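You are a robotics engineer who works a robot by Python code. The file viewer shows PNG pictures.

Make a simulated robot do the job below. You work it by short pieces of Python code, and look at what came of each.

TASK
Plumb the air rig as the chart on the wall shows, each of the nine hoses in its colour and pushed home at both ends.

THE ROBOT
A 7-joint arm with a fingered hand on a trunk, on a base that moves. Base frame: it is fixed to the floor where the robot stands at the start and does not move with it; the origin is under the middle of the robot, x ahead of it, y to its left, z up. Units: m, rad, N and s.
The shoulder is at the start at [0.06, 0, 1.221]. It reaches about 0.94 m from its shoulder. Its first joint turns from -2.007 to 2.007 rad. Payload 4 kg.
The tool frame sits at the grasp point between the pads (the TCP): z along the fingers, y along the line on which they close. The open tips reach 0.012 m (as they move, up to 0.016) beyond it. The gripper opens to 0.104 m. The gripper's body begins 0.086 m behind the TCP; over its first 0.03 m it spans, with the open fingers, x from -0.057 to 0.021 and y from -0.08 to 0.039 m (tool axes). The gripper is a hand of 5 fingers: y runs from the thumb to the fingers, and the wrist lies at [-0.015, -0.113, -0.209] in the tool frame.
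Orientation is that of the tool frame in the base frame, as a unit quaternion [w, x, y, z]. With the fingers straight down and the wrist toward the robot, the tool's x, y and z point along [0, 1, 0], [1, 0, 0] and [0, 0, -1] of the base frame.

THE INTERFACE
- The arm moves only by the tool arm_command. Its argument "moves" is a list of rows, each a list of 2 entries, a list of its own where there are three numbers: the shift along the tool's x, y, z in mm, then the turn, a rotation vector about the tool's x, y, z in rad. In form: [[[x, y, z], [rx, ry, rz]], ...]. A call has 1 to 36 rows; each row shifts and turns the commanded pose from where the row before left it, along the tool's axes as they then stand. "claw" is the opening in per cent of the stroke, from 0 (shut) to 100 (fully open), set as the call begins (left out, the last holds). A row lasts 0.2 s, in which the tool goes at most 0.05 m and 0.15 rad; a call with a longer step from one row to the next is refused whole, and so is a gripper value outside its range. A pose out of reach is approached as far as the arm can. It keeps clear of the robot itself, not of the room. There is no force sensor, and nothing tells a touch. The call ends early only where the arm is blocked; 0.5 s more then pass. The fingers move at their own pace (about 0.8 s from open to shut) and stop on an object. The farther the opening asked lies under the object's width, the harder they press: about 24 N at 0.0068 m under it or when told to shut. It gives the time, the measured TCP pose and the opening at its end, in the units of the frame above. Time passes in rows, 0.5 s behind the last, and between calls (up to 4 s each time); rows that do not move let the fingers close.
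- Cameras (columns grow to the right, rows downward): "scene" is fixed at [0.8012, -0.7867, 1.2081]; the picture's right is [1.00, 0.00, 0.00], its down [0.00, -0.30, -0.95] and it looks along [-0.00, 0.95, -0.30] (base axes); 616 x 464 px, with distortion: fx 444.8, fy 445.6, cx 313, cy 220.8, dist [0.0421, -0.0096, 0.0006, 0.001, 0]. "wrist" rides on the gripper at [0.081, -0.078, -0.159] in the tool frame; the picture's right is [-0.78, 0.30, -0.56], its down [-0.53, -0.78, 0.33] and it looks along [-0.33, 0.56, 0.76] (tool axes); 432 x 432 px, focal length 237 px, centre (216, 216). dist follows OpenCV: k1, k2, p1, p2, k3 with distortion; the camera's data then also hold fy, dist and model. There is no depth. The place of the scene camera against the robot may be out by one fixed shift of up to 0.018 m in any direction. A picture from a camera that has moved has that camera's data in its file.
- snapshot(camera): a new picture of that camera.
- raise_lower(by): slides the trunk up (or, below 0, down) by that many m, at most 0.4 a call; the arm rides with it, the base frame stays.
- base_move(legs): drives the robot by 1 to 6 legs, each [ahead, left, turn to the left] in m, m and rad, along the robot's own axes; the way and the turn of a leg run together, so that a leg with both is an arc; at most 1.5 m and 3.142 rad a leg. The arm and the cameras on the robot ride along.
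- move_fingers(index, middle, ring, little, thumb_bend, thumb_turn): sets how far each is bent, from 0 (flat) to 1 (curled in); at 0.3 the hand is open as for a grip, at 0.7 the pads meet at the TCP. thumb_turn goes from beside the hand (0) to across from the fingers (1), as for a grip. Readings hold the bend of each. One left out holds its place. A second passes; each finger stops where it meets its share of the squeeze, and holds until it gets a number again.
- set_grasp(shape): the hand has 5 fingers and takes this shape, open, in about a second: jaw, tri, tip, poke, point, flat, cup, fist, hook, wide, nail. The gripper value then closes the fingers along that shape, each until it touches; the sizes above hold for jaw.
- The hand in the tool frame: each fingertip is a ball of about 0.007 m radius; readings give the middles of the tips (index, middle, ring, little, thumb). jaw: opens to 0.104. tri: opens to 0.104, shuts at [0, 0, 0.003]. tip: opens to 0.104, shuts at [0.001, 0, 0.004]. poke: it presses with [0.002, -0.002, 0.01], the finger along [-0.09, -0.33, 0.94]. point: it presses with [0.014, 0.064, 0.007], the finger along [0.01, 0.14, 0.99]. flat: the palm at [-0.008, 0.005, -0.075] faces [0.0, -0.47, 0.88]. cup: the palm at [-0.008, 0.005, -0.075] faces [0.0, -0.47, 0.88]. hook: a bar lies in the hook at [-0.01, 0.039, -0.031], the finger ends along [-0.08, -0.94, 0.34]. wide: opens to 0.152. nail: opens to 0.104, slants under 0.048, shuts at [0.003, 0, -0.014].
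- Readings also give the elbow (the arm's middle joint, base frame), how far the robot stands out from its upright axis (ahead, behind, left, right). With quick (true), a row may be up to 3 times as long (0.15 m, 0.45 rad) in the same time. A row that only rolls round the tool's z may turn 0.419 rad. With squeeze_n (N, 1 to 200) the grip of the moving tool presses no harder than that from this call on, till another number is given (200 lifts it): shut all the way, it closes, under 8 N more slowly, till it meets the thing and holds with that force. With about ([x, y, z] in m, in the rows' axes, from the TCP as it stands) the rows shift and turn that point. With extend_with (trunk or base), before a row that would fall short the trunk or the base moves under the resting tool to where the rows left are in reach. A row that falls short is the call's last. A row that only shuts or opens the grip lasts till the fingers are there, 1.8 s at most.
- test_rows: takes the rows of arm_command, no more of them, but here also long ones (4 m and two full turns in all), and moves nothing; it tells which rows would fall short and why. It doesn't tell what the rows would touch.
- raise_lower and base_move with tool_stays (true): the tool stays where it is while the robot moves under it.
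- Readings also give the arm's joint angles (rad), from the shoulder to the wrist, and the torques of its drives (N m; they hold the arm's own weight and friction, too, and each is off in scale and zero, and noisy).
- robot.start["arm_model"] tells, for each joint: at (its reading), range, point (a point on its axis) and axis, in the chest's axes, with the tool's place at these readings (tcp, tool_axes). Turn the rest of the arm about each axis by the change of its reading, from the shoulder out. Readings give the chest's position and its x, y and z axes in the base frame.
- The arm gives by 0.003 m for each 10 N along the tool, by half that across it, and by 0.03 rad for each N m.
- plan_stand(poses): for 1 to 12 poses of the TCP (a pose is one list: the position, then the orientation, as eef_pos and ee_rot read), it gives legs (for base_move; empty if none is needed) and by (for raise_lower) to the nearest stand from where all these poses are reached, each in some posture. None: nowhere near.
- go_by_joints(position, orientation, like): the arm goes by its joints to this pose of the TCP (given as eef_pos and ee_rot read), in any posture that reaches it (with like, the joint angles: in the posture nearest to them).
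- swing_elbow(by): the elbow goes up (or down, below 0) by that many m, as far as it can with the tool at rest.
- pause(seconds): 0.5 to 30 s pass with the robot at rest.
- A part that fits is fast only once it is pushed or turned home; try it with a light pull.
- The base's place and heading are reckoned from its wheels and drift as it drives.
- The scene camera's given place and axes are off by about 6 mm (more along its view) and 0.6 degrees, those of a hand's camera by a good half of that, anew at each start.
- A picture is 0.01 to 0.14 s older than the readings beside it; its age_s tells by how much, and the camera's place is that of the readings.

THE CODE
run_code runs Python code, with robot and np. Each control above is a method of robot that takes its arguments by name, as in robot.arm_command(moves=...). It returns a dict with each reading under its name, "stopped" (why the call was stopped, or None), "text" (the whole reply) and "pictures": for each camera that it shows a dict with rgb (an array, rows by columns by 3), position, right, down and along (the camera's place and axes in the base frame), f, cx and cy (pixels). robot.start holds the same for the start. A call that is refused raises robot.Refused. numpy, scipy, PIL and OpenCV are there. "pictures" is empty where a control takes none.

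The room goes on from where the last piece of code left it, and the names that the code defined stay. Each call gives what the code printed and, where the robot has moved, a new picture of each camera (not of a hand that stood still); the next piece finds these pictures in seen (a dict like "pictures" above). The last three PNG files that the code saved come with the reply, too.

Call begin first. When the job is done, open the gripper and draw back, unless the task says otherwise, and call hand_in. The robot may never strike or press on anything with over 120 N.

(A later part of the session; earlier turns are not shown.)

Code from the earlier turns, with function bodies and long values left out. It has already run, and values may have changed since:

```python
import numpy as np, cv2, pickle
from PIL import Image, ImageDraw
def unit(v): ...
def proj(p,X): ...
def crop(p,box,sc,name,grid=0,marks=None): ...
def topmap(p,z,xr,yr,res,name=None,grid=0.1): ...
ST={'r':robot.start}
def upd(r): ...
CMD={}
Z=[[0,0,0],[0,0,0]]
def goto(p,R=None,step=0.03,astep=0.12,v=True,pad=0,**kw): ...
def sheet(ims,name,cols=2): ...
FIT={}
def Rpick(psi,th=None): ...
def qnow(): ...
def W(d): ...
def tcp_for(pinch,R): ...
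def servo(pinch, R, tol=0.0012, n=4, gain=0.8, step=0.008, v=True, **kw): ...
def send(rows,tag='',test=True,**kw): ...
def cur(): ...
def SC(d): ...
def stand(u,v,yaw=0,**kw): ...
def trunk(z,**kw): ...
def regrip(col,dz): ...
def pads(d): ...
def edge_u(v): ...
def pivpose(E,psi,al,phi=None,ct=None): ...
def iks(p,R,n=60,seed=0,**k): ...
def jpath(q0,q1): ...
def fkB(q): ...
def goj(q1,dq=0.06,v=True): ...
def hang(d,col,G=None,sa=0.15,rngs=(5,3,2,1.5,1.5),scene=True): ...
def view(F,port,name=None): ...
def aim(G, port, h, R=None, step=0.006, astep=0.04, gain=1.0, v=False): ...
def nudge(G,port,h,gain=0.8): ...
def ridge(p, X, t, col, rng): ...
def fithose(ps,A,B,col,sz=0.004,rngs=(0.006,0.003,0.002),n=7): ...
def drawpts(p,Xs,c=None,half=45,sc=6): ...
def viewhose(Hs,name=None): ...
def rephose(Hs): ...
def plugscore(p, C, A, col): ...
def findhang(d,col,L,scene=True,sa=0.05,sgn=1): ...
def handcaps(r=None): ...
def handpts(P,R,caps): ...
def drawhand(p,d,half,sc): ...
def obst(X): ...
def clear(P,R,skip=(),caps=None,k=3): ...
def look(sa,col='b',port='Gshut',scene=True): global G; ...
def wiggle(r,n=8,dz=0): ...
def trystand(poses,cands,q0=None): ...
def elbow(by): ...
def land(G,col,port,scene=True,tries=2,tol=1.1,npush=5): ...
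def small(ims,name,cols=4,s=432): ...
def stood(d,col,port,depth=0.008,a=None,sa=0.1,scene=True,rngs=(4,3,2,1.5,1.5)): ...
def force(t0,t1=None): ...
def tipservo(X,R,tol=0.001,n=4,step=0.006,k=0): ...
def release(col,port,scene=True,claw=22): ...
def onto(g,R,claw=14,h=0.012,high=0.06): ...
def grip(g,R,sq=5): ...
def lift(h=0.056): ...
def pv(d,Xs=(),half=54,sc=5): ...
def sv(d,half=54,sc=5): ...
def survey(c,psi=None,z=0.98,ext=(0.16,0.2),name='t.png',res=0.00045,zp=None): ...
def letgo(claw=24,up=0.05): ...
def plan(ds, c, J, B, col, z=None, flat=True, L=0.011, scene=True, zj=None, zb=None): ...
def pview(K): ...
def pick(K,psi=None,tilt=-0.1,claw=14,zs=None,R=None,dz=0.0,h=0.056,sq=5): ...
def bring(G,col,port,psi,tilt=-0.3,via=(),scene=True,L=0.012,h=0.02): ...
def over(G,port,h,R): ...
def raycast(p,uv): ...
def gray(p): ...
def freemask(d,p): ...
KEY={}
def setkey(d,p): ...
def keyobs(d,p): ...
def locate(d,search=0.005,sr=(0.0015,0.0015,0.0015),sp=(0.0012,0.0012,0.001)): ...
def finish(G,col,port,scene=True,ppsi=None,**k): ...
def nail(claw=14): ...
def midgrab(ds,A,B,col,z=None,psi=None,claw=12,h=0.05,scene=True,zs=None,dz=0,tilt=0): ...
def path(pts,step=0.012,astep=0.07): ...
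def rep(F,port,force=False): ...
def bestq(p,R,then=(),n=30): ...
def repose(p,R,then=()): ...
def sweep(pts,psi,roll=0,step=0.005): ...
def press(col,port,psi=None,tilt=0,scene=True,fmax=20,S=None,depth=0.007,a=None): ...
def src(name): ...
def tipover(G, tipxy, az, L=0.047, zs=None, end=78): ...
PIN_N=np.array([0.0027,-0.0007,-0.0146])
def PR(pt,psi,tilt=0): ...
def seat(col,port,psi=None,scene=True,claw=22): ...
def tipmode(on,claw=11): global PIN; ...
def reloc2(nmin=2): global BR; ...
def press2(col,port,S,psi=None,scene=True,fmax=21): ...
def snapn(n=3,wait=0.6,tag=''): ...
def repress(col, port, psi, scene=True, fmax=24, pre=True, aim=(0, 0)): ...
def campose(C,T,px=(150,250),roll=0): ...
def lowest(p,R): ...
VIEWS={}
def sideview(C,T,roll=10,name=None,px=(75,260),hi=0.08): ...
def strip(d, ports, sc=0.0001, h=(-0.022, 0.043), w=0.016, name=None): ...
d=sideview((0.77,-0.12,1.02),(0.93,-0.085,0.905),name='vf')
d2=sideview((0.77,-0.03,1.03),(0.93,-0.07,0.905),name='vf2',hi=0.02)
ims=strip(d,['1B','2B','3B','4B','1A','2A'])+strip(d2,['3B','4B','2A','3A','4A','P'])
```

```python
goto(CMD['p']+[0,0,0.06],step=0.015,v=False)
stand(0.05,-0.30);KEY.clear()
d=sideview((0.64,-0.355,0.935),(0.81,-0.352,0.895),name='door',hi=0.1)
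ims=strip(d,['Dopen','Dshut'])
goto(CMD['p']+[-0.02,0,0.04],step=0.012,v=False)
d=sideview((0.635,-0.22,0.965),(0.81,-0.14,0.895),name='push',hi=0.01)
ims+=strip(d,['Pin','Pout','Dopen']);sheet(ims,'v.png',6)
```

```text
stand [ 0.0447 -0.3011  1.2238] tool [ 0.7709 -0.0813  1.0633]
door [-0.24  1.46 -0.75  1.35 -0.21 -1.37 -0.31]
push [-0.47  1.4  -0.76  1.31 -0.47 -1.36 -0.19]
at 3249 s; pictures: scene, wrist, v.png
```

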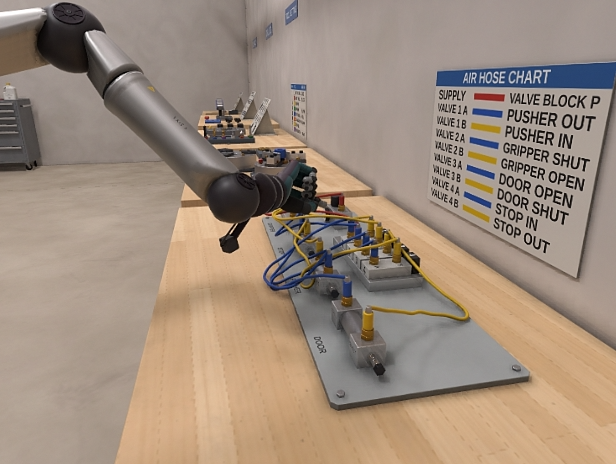

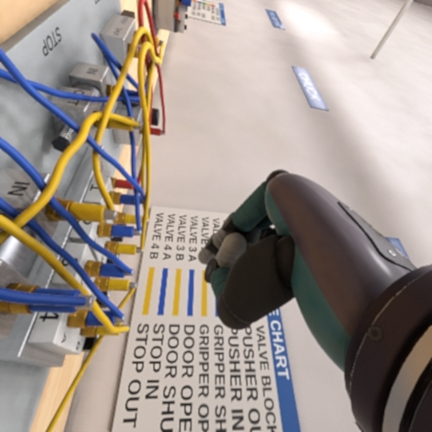

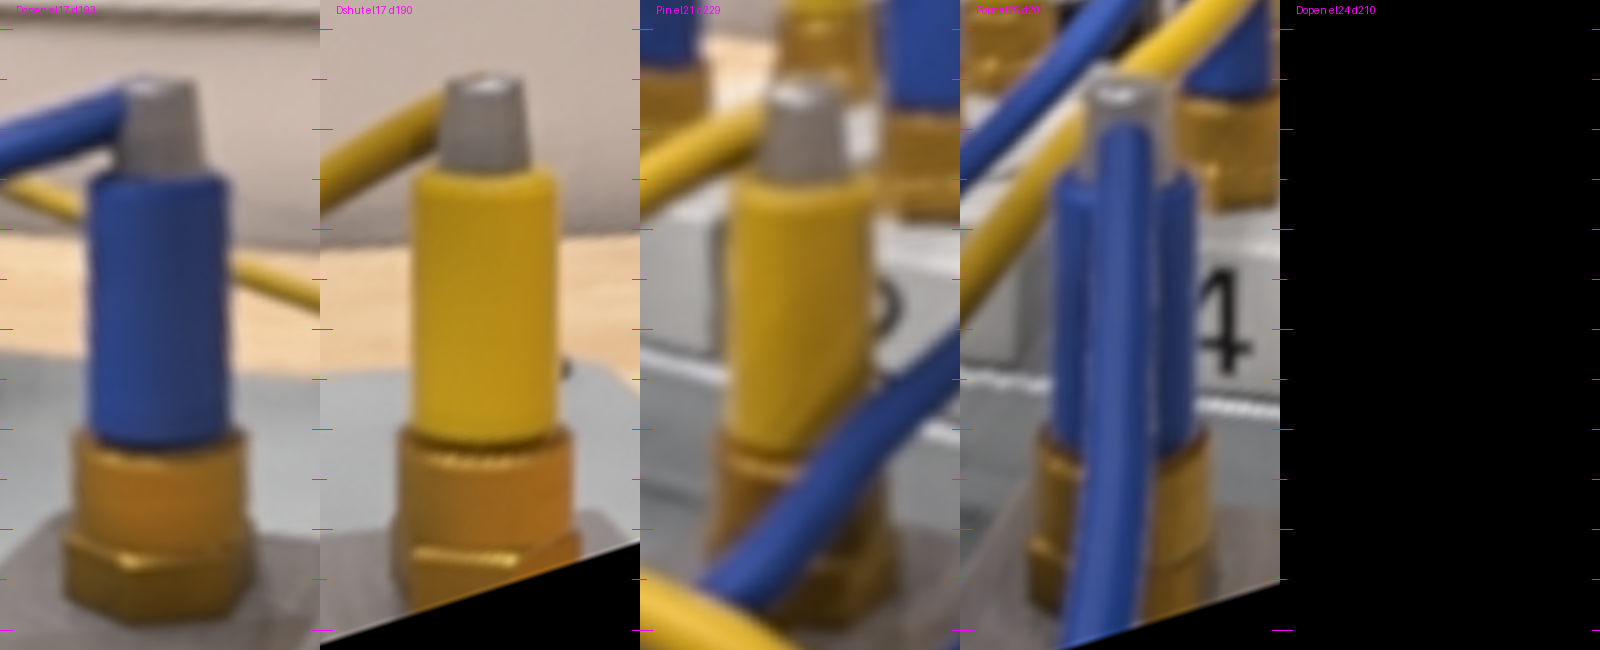

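```python
goto(CMD['p']+[-0.02,0,0.07],step=0.015,v=False);stand(0.05,0.12);KEY.clear()
d=sideview((0.635,0.03,0.955),(0.81,0.055,0.905),name='stop',hi=0.03);ims=strip(d,['Sin','Sout'])
goto(CMD['p']+[-0.01,0,0.05],step=0.015,v=False)
d=sideview((0.64,0.27,0.94),(0.81,0.24,0.9),name='grip',hi=0.05);ims+=strip(d,['Gopen','Gshut','SUP','Sin']);sheet(ims,'v.png',6)
```

```text
stand [0.0523 0.1233 1.2214] tool [0.795  0.289  1.0669]
stop [-0.17  1.42 -0.79  1.34 -0.4  -1.47 -0.22]
grip [-0.64  1.37 -0.65  1.46  0.25 -1.04 -0.59]
at 3266 s; pictures: scene, wrist, v.png
```

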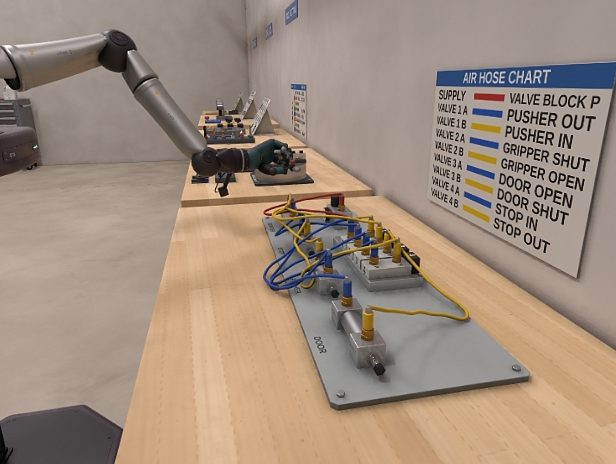

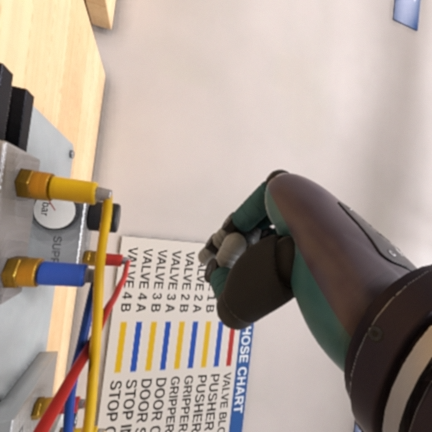

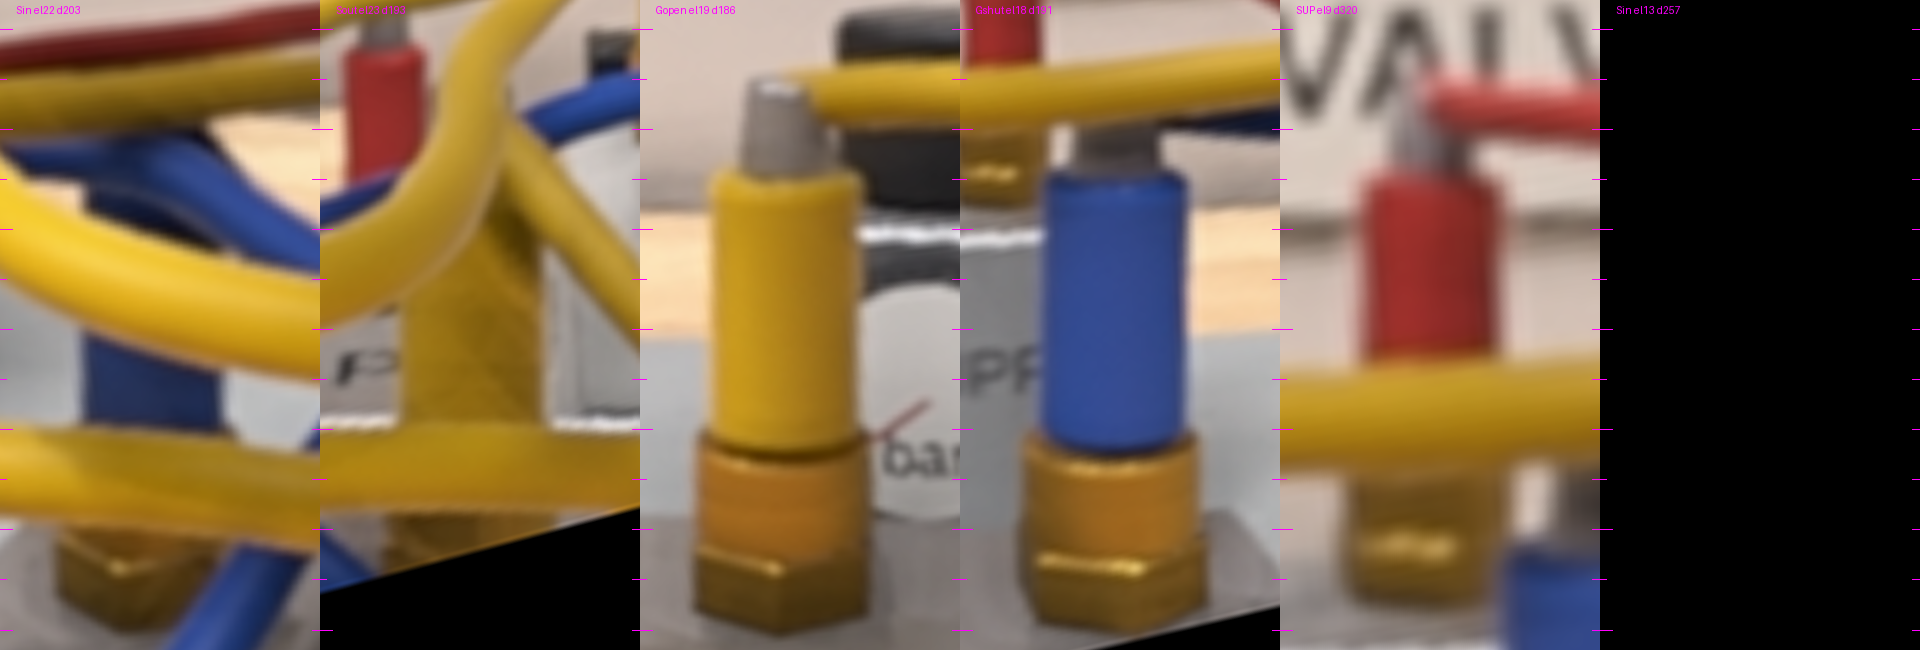

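```python
ims=strip(VIEWS['push'],['Sout','Sin'])
d=sideview((0.655,0.17,0.925),(0.81,0.06,0.9),name='stop2',hi=0.03,px=(60,260));print(lowest(*cur()));ims+=strip(d,['Sin','Sout','P'])
sheet(ims,'v.png',6)
```

```text
stop2 [-0.55  1.42 -0.69  1.51  0.65 -1.08 -0.78]
(array([0.635, 0.173, 0.896]), 0.977)
at 3270 s; pictures: scene, wrist, v.png
```

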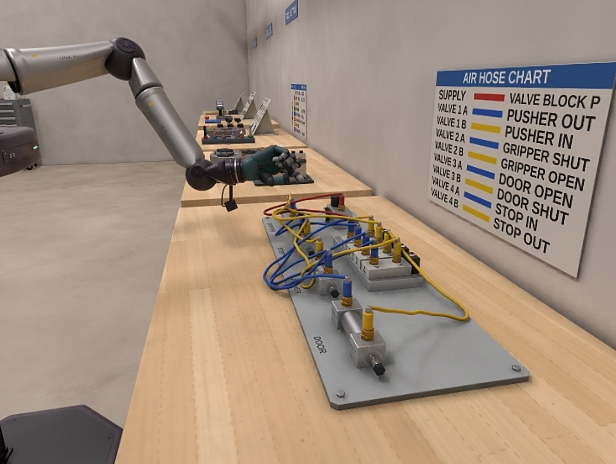

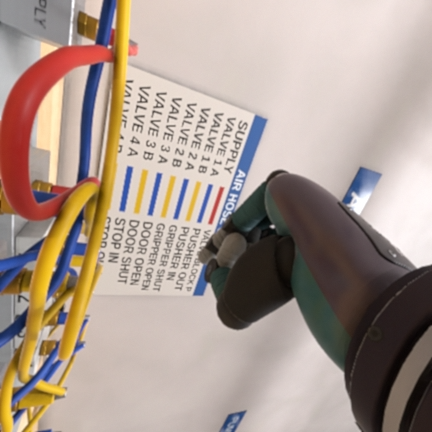

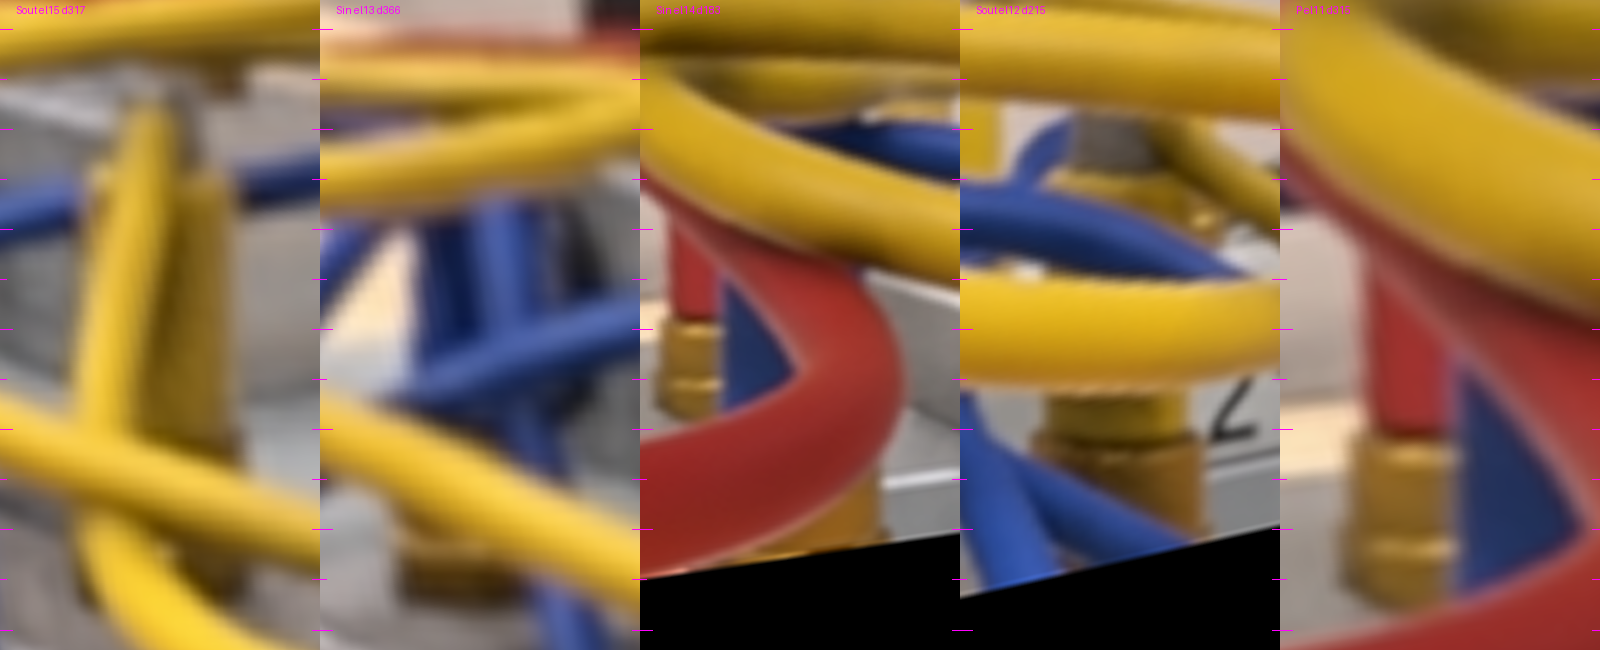

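```python
ims=[]
d=sideview((0.60,0.10,0.905),(0.81,0.085,0.895),name='stop3',hi=0.03,px=(60,240));print(lowest(*cur()));ims+=strip(d,['Sin','Sout'])
d=sideview((0.66,0.13,1.0),(0.81,0.085,0.895),name='stop4',hi=0.02,px=(70,240));print(lowest(*cur()));ims+=strip(d,['Sin','Sout'])
sheet(ims,'v.png',6)
```

```text
stop3 [-0.44  1.55 -0.79  1.6   0.26 -1.6  -0.43]
(array([0.58 , 0.097, 0.873]), 0.967)
stop4 [-0.42  1.31 -0.82  1.41 -0.26 -0.74 -0.05]
(array([0.657, 0.128, 0.981]), 0.983)
at 3279 s; pictures: scene, wrist, v.png
```

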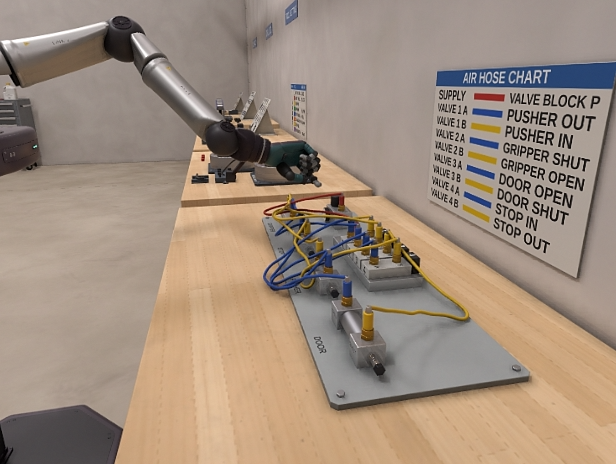

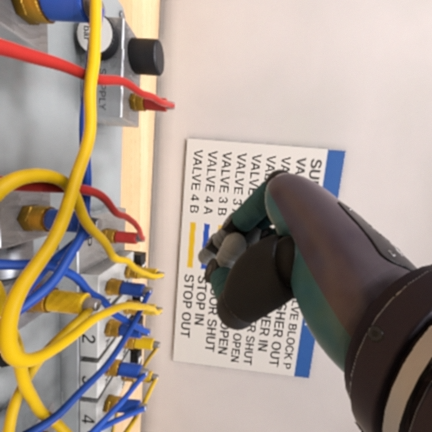

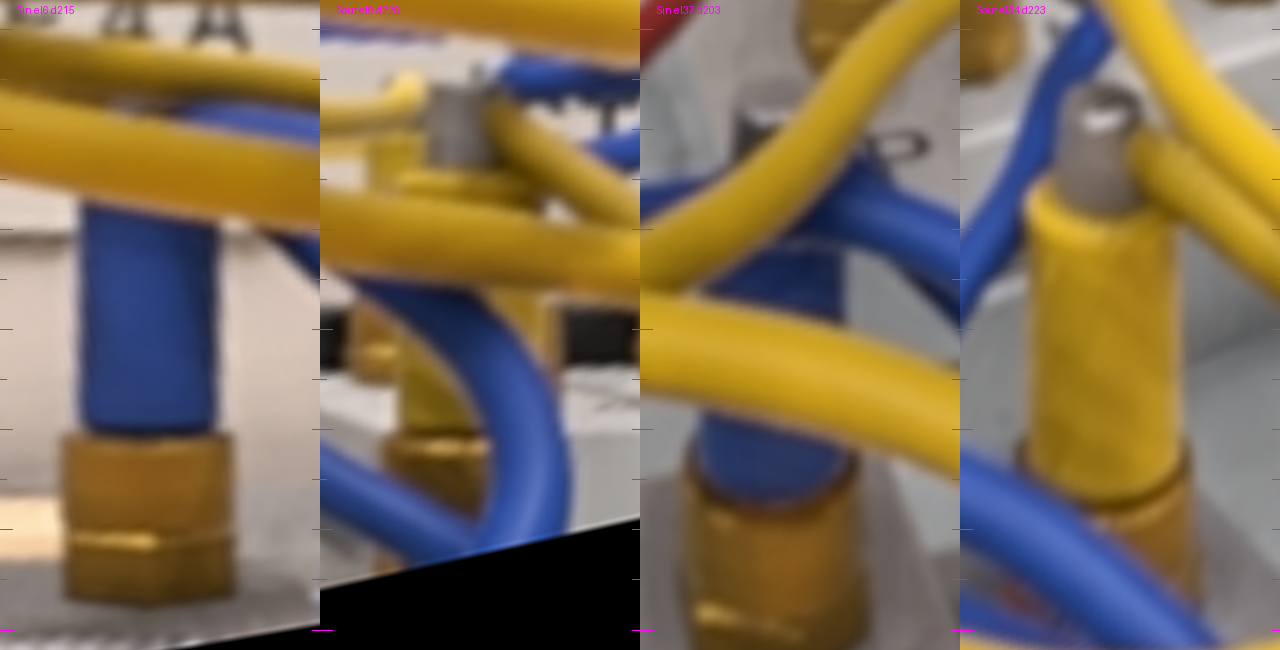

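```python
goto(CMD['p']+[-0.03,0,0.08],step=0.015,v=False);goto([0.70,0.1,1.12],Rpick(90,0),v=False)
stand(0.27,-0.11);KEY.clear();tipmode(True,24);goto([0.82,-0.2,1.07],Rpick(85,0),v=False);d=reloc2(3)
R=Rpick(90,0);g=FIT['3B']+[0,0,0.017];print(clear(tcp_for(g,R),R,skip=('fit3B','plug3B')),ST['r']['fingertips'])
goto(tcp_for(g+[0,0,0.07],R),R,v=False);servo(g+[0,0,0.03],R,tol=0.001,n=3);d=snapn(2);x,n,_=locate(d);print((x*1000).round(1),n,qnow().round(2))
small([pv(d,[g,FIT['3B']+[0,0,0.035]],half=60,sc=5),sv(d,half=40,sc=8)],'v.png',2,600)
```

```text
stand [ 0.2681 -0.1133  1.2218] tool [ 0.9146 -0.1292  1.1201]
reloc [ 0.2 -0.2 -7.9 -4.3 -7.1  0.2] 10.0 res [0.14 0.07 0.02 0.05 0.03 0.04 0.06 0.09 0.04 0.03]
[(6.5, 'sol'), (8.8, 'plug3A'), (14.6, 'plug4B')] [[-0.0001, 0.019, 0.0041], [-0.0092, -0.0046, -0.0465], [-0.0252, -0.0071, -0.0562], [-0.0364, -0.0079, -0.0628], [-0.0001, -0.02, 0.0032]]
servo [ 0.9541 -0.1098  0.939 ] err [ 0.6 -0.3 -0.4] [-0.     0.007  0.004] tries 2 open 0.0246
[ 0.1  0.2 -0.5 -1.  -0.7 -0.6] 5.0 [ 0.14  0.98  0.18  1.46 -0.95  0.11  0.83]
at 3297 s; pictures: scene, wrist, v.png
```

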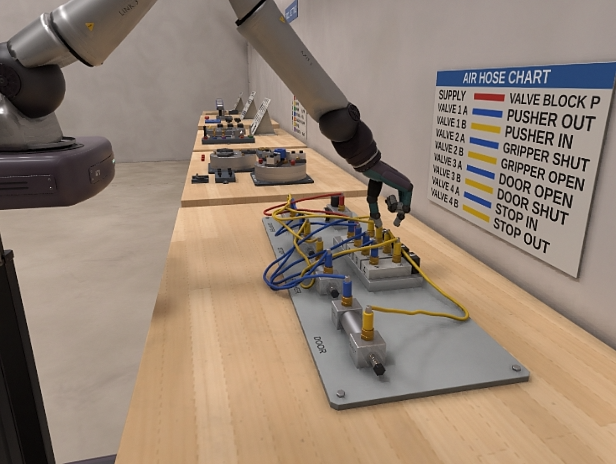

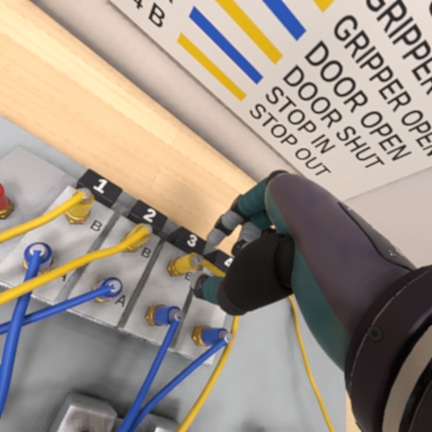

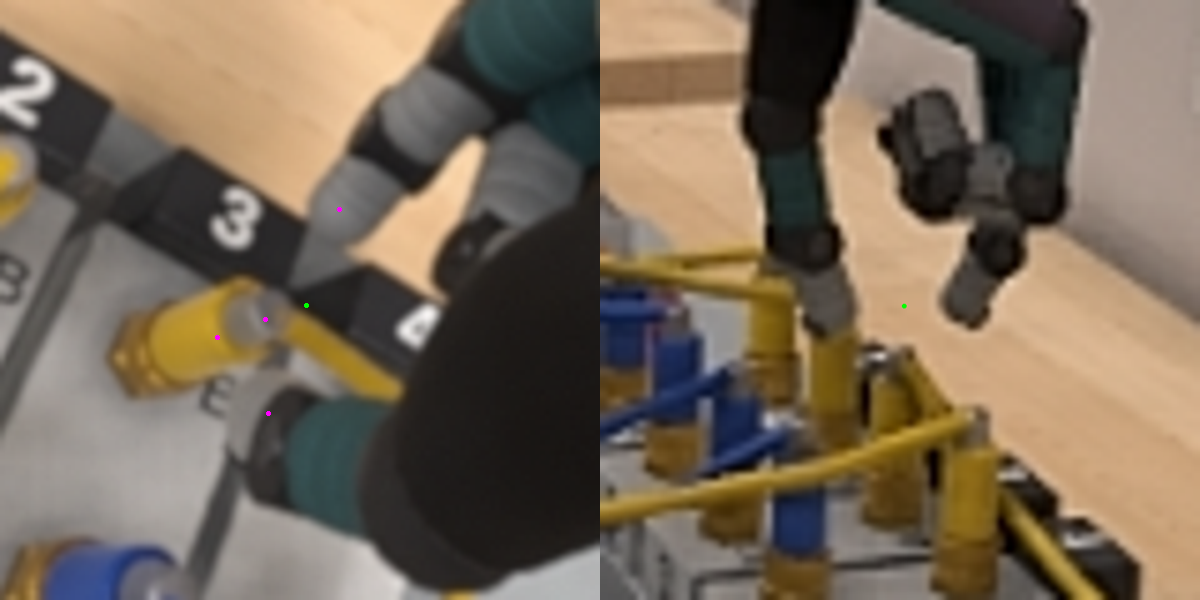

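```python
g=FIT['3B']+[0.0005,0.0004,0.018];servo(g,R,tol=0.001,n=2,step=0.004)
send([Z]*10,claw=0,squeeze_n=6);print('open',ST['r']['opening'],ST['r']['fingertips'][0],ST['r']['fingertips'][4]);upd(robot.pause(seconds=0.5))
T0=np.array(ST['r']['joint torques']);d0=snapn(3);z0=cur()[0][2];ims=[pv(d0,[FIT['3B']],half=50,sc=6)]
for k in range(5):
    goto(CMD['p']+[0,0,0.002],step=0.002,v=False);f=force(T0);print('cmd +%d'%(2*k+2),'rose %.1f'%((cur()[0][2]-z0)*1000),'F',f.round(1),'open',ST['r']['opening'])
    if f[2]<-8: break
d=snapn(3);ims+=[pv(d,[FIT['3B']],half=50,sc=6)];st=strip(d0,['3B'])+strip(d,['3B'])
goto(CMD['p']+[0,0,-0.002],step=0.002,v=False);send([Z]*5,claw=24);goto(CMD['p']+[0,0,0.03],step=0.004,v=False);goto(CMD['p']+[0,0,0.04],step=0.012,v=False)
d=snapn(3);st+=strip(d,['3B','2B']);sheet(ims,'a.png',2);sheet(st,'v.png',4)
```

```text
servo [ 0.9546 -0.1094  0.91  ] err [-0.8  0.3  0.4] [-0.     0.007  0.004] tries 1 open 0.0246
open 0.0115 [0.0009, 0.0129, 0.0049] [0.0006, -0.0125, 0.003]
cmd +2 rose 0.0 F [ 0.7  0.1 -0.6] open 0.0115
cmd +4 rose 0.5 F [ 1.9 -0.8 -4.5] open 0.0114
cmd +6 rose 3.3 F [ 1.3 -0.1 -5.9] open 0.012
cmd +8 rose 9.5 F [0.9 0.3 2.5] open 0.0123
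cmd +10 rose 10.9 F [0.9 0.1 1.5] open 0.0104
at 3314 s; pictures: scene, wrist, a.png, v.png
```

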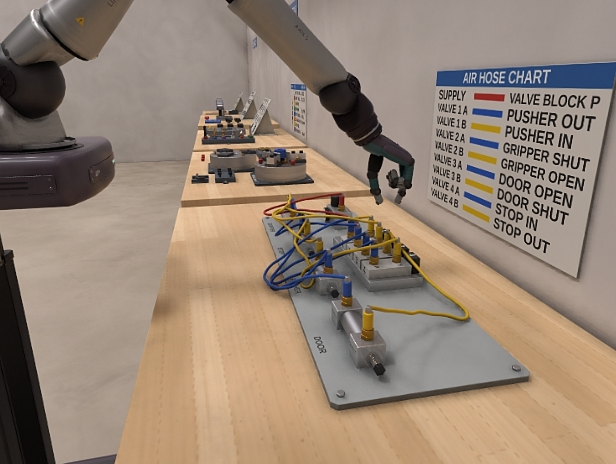

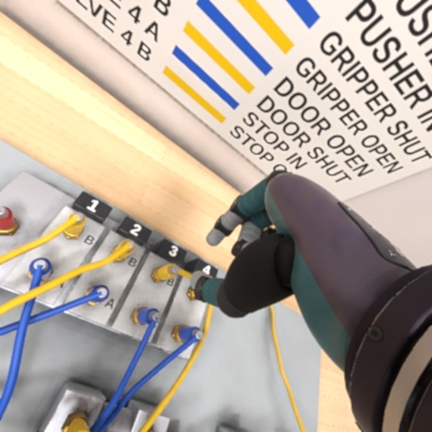

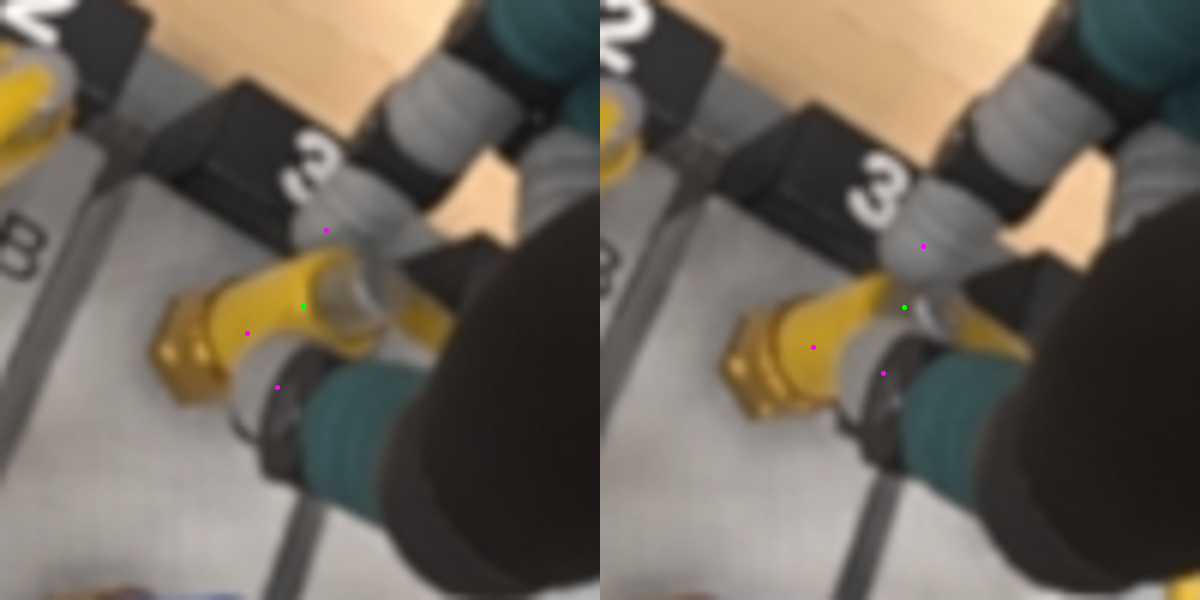

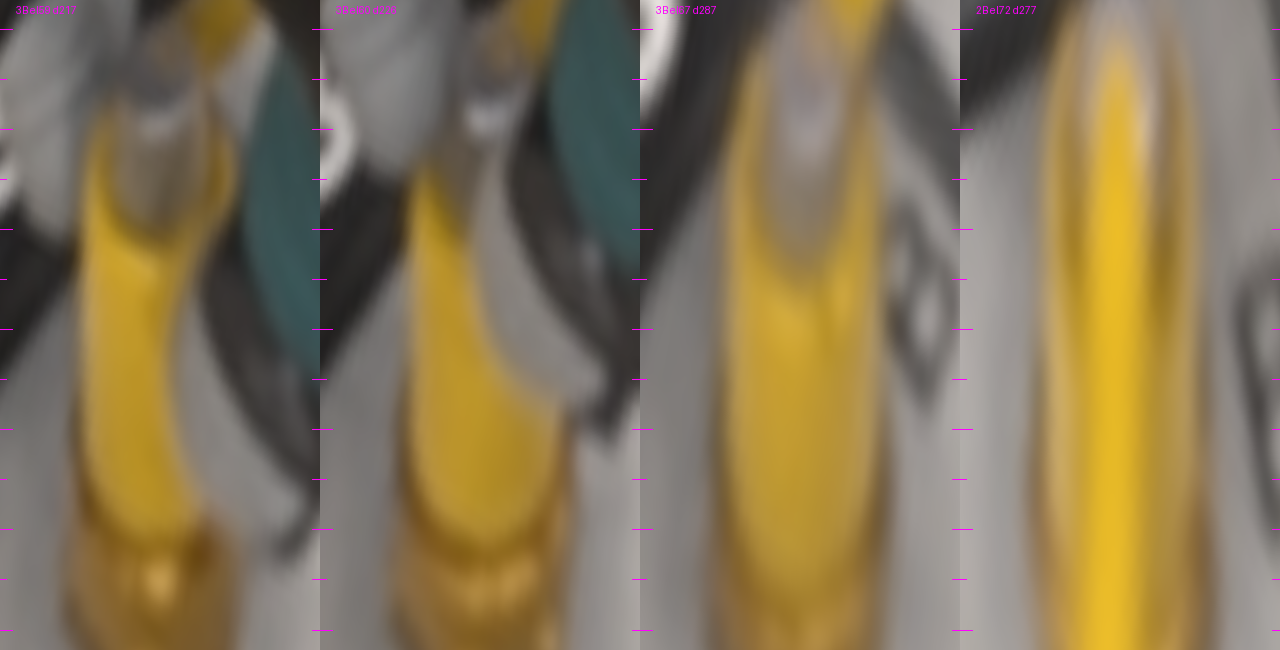

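```python
goto(CMD['p']+[-0.03,0,0.05],step=0.015,v=False);upd(robot.set_grasp(shape='poke'));PIN=PIN_N.copy()
stand(0.2,-0.2);KEY.clear()
d=sideview((0.77,-0.045,1.03),(0.93,-0.085,0.905),name='vf3',hi=0.06);sheet(strip(d,['1B','2B','3B','4B','1A','2A']),'v.png',6)
goto(CMD['p']+[-0.03,0,0.06],step=0.015,v=False);R=Rpick(85,-0.15);goto([0.80,-0.16,1.1],R,v=False);d=snapn(4)
topmap(W(d),0.90,(0.64,1.02),(-0.33,0.32),0.0004,'t.png',grid=0.05)
```

```text
stand [ 0.201  -0.1996  1.2231] tool [ 0.8608 -0.1925  1.0396]
vf3 [-0.81  1.34 -1.01  1.51 -0.3  -0.66  0.29]
at 3331 s; pictures: scene, wrist, v.png, t.png
```

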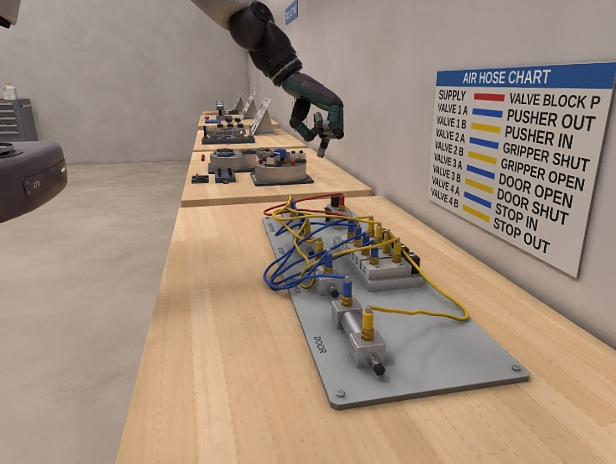

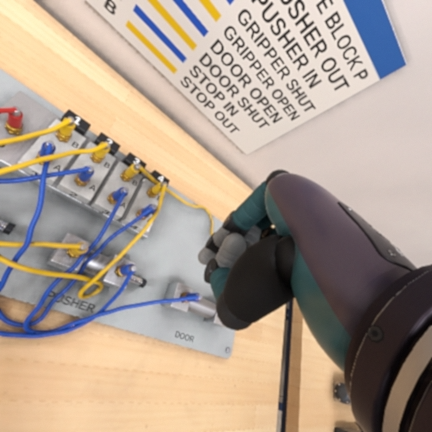

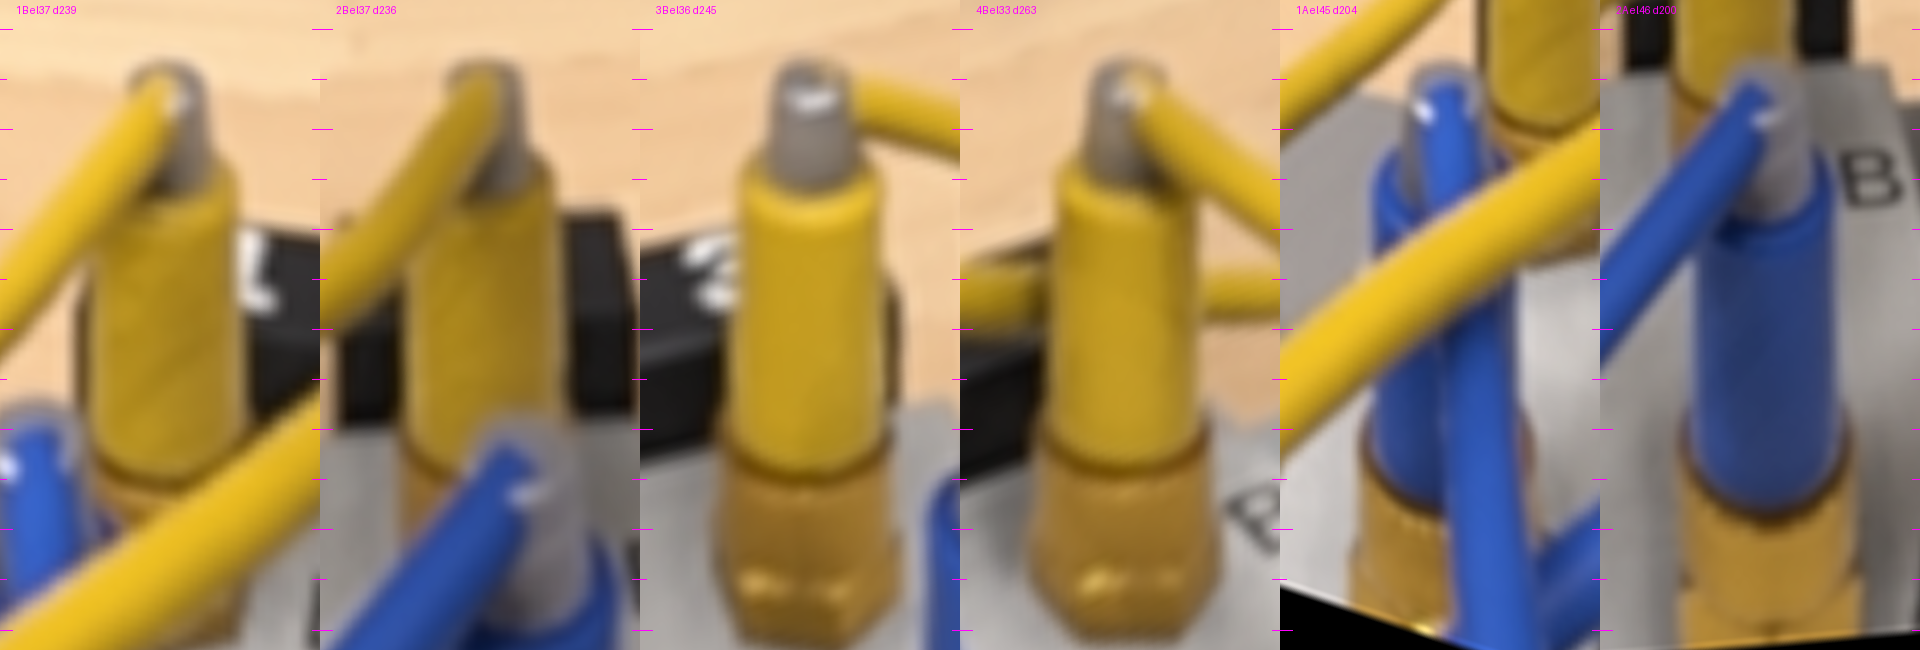

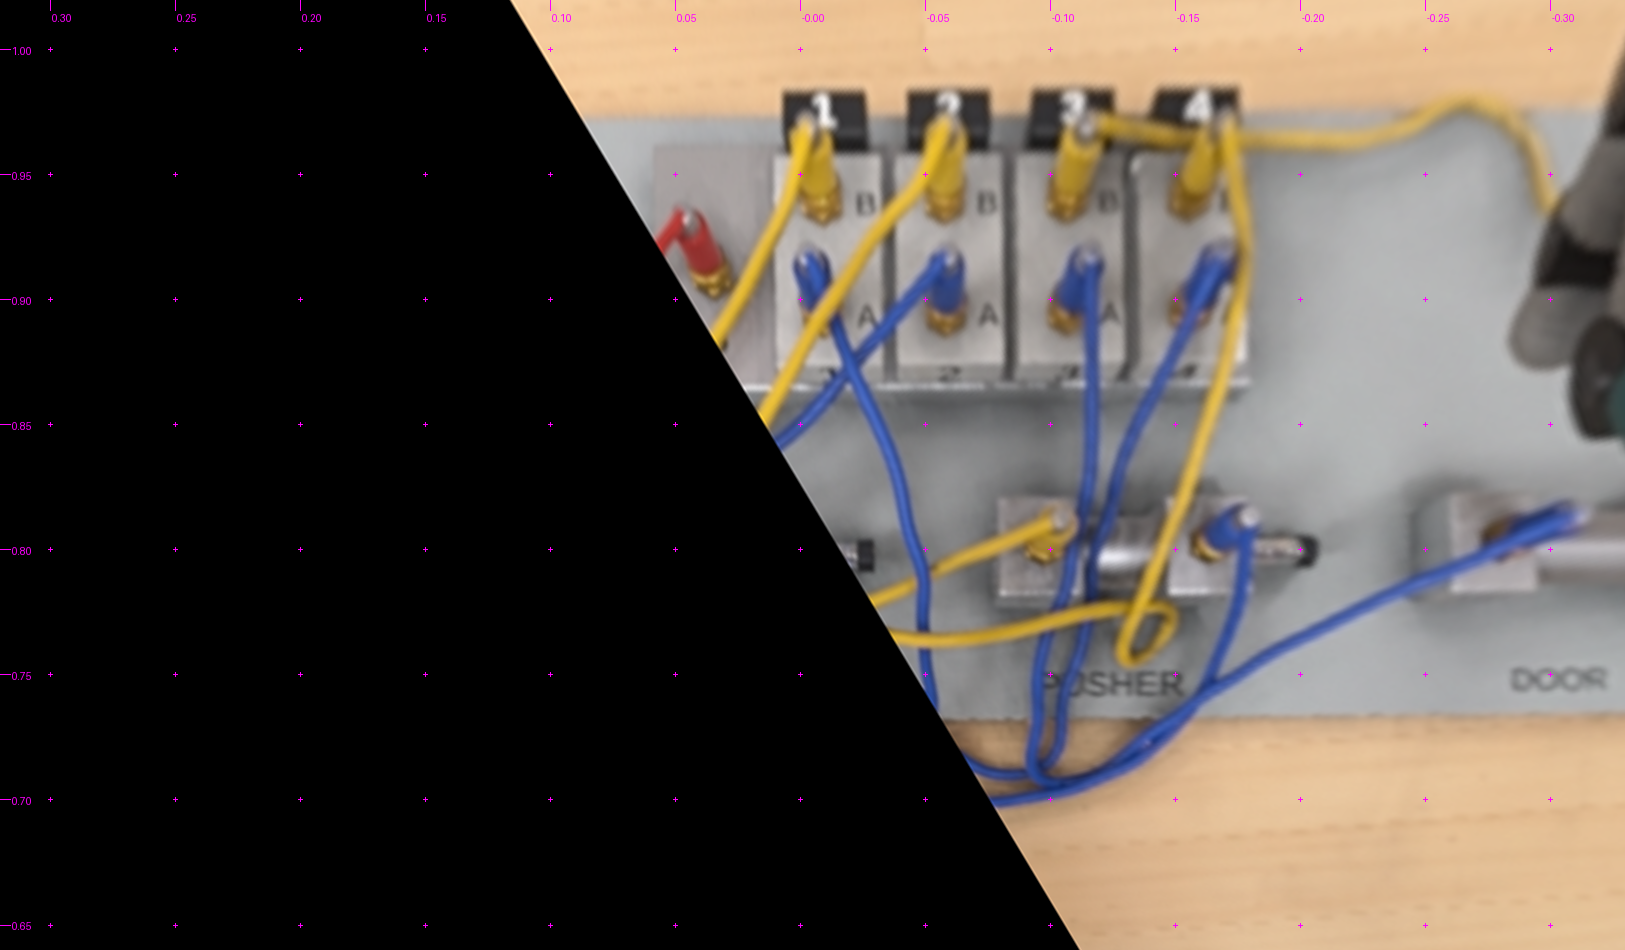

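```python
goto([0.78,0.02,1.12],Rpick(90,-0.15),v=False);d=snapn(4)
topmap(W(d),0.90,(0.66,1.02),(-0.2,0.34),0.0004,'t.png',grid=0.05)
goto([0.66,-0.12,1.18],Rpick(90,0),v=False);upd(robot.set_grasp(shape='jaw'));send([Z]*5,claw=100,squeeze_n=200)
stand(-0.08,-0.2);upd(robot.pause(seconds=3));d=snapn(3);print(cur()[0],ST['r']['opening'],clear(*cur(),k=2))
crop(SC(d),(200,170,560,420),4,'s.png')
```

```text
stand [-0.0752 -0.2012  1.2235] tool [ 0.3825 -0.1221  1.1848]
[ 0.3825 -0.1221  1.1848] 0.0975 [(321.3, 'bench'), (405.5, 'plugPin')]
at 3345 s; pictures: scene, wrist, t.png, s.png
```

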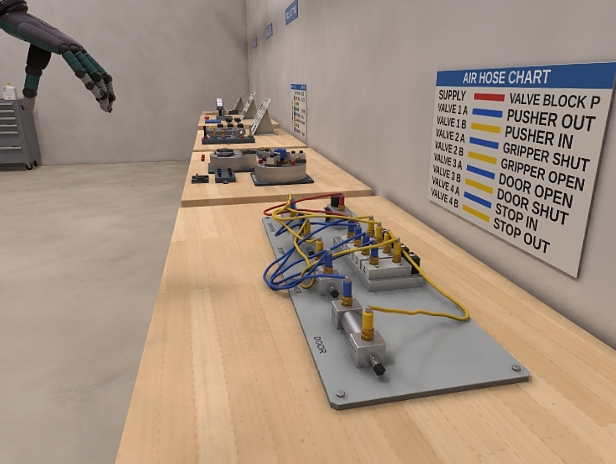

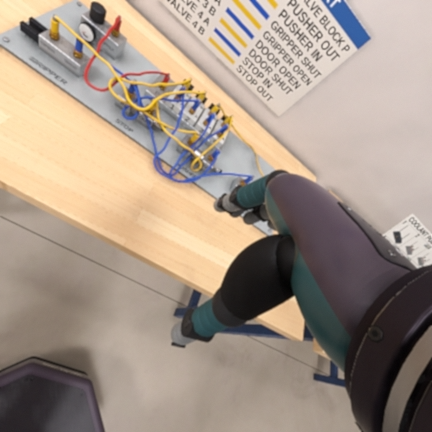

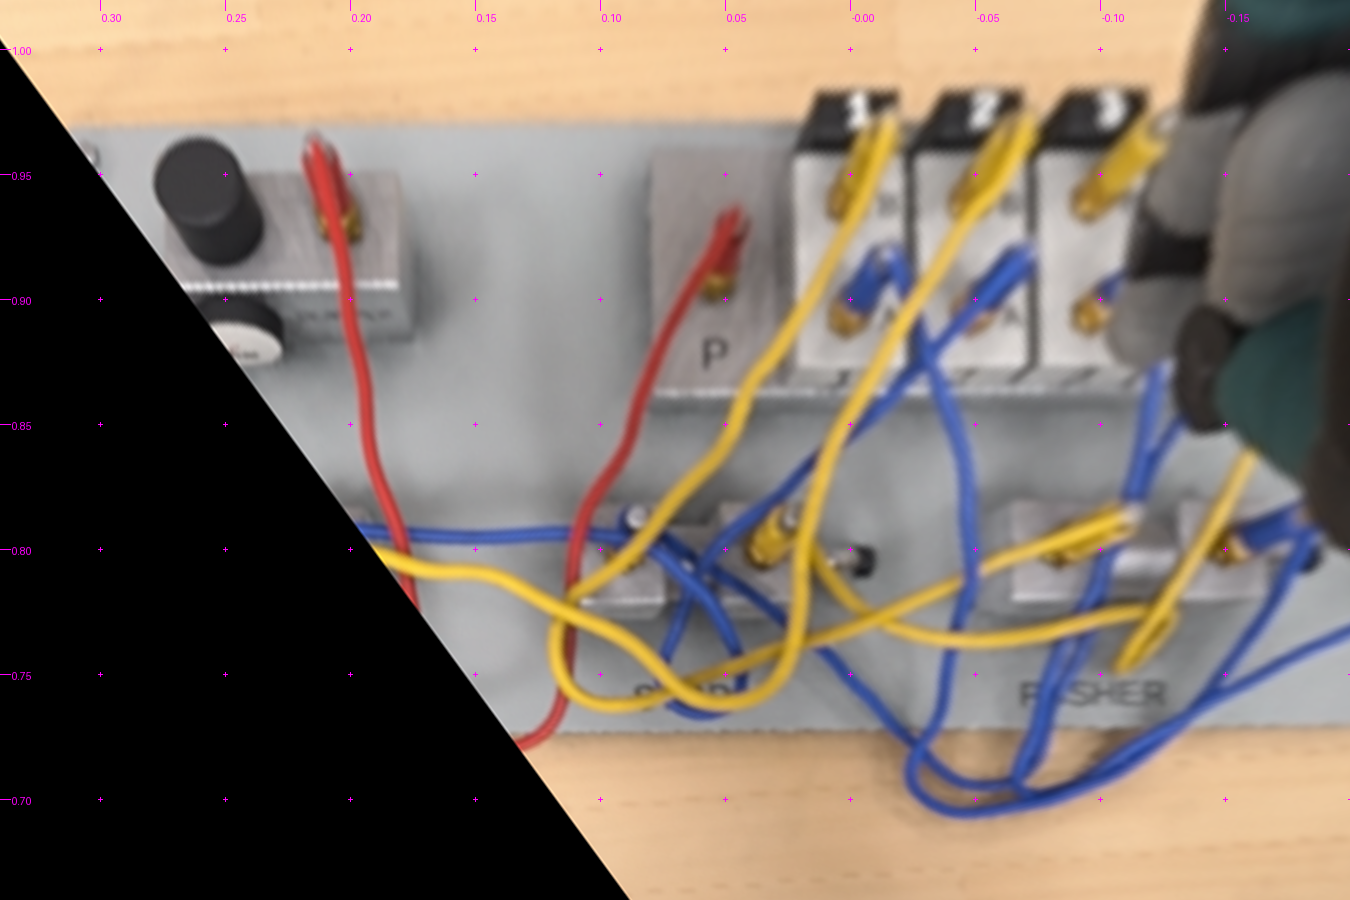

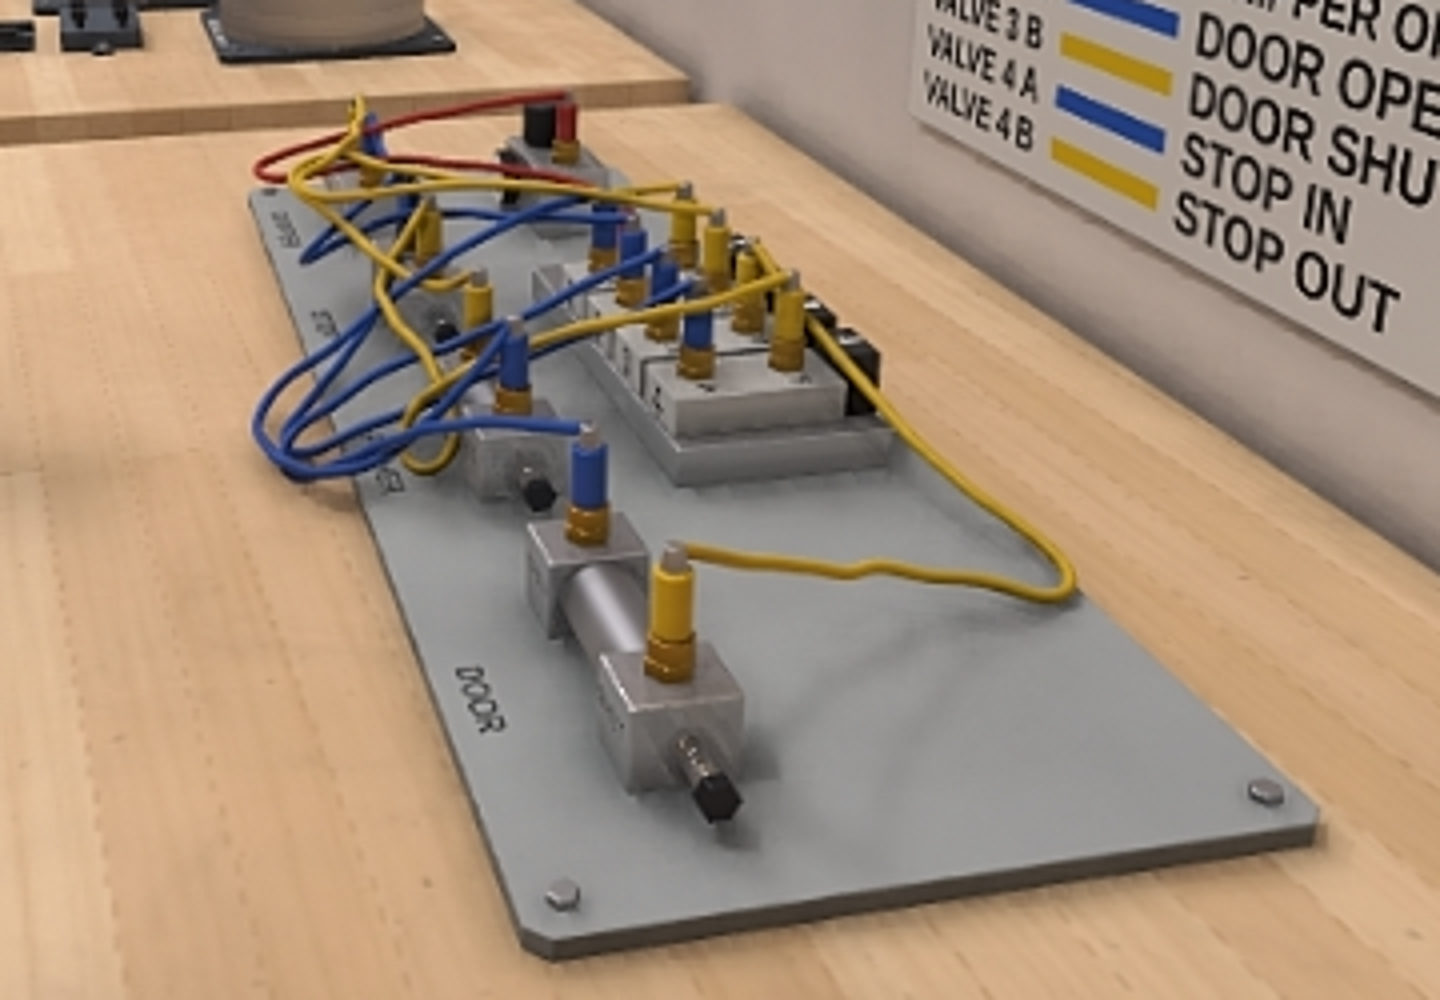

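Request:
hand_in()

```text
Handed in.
```

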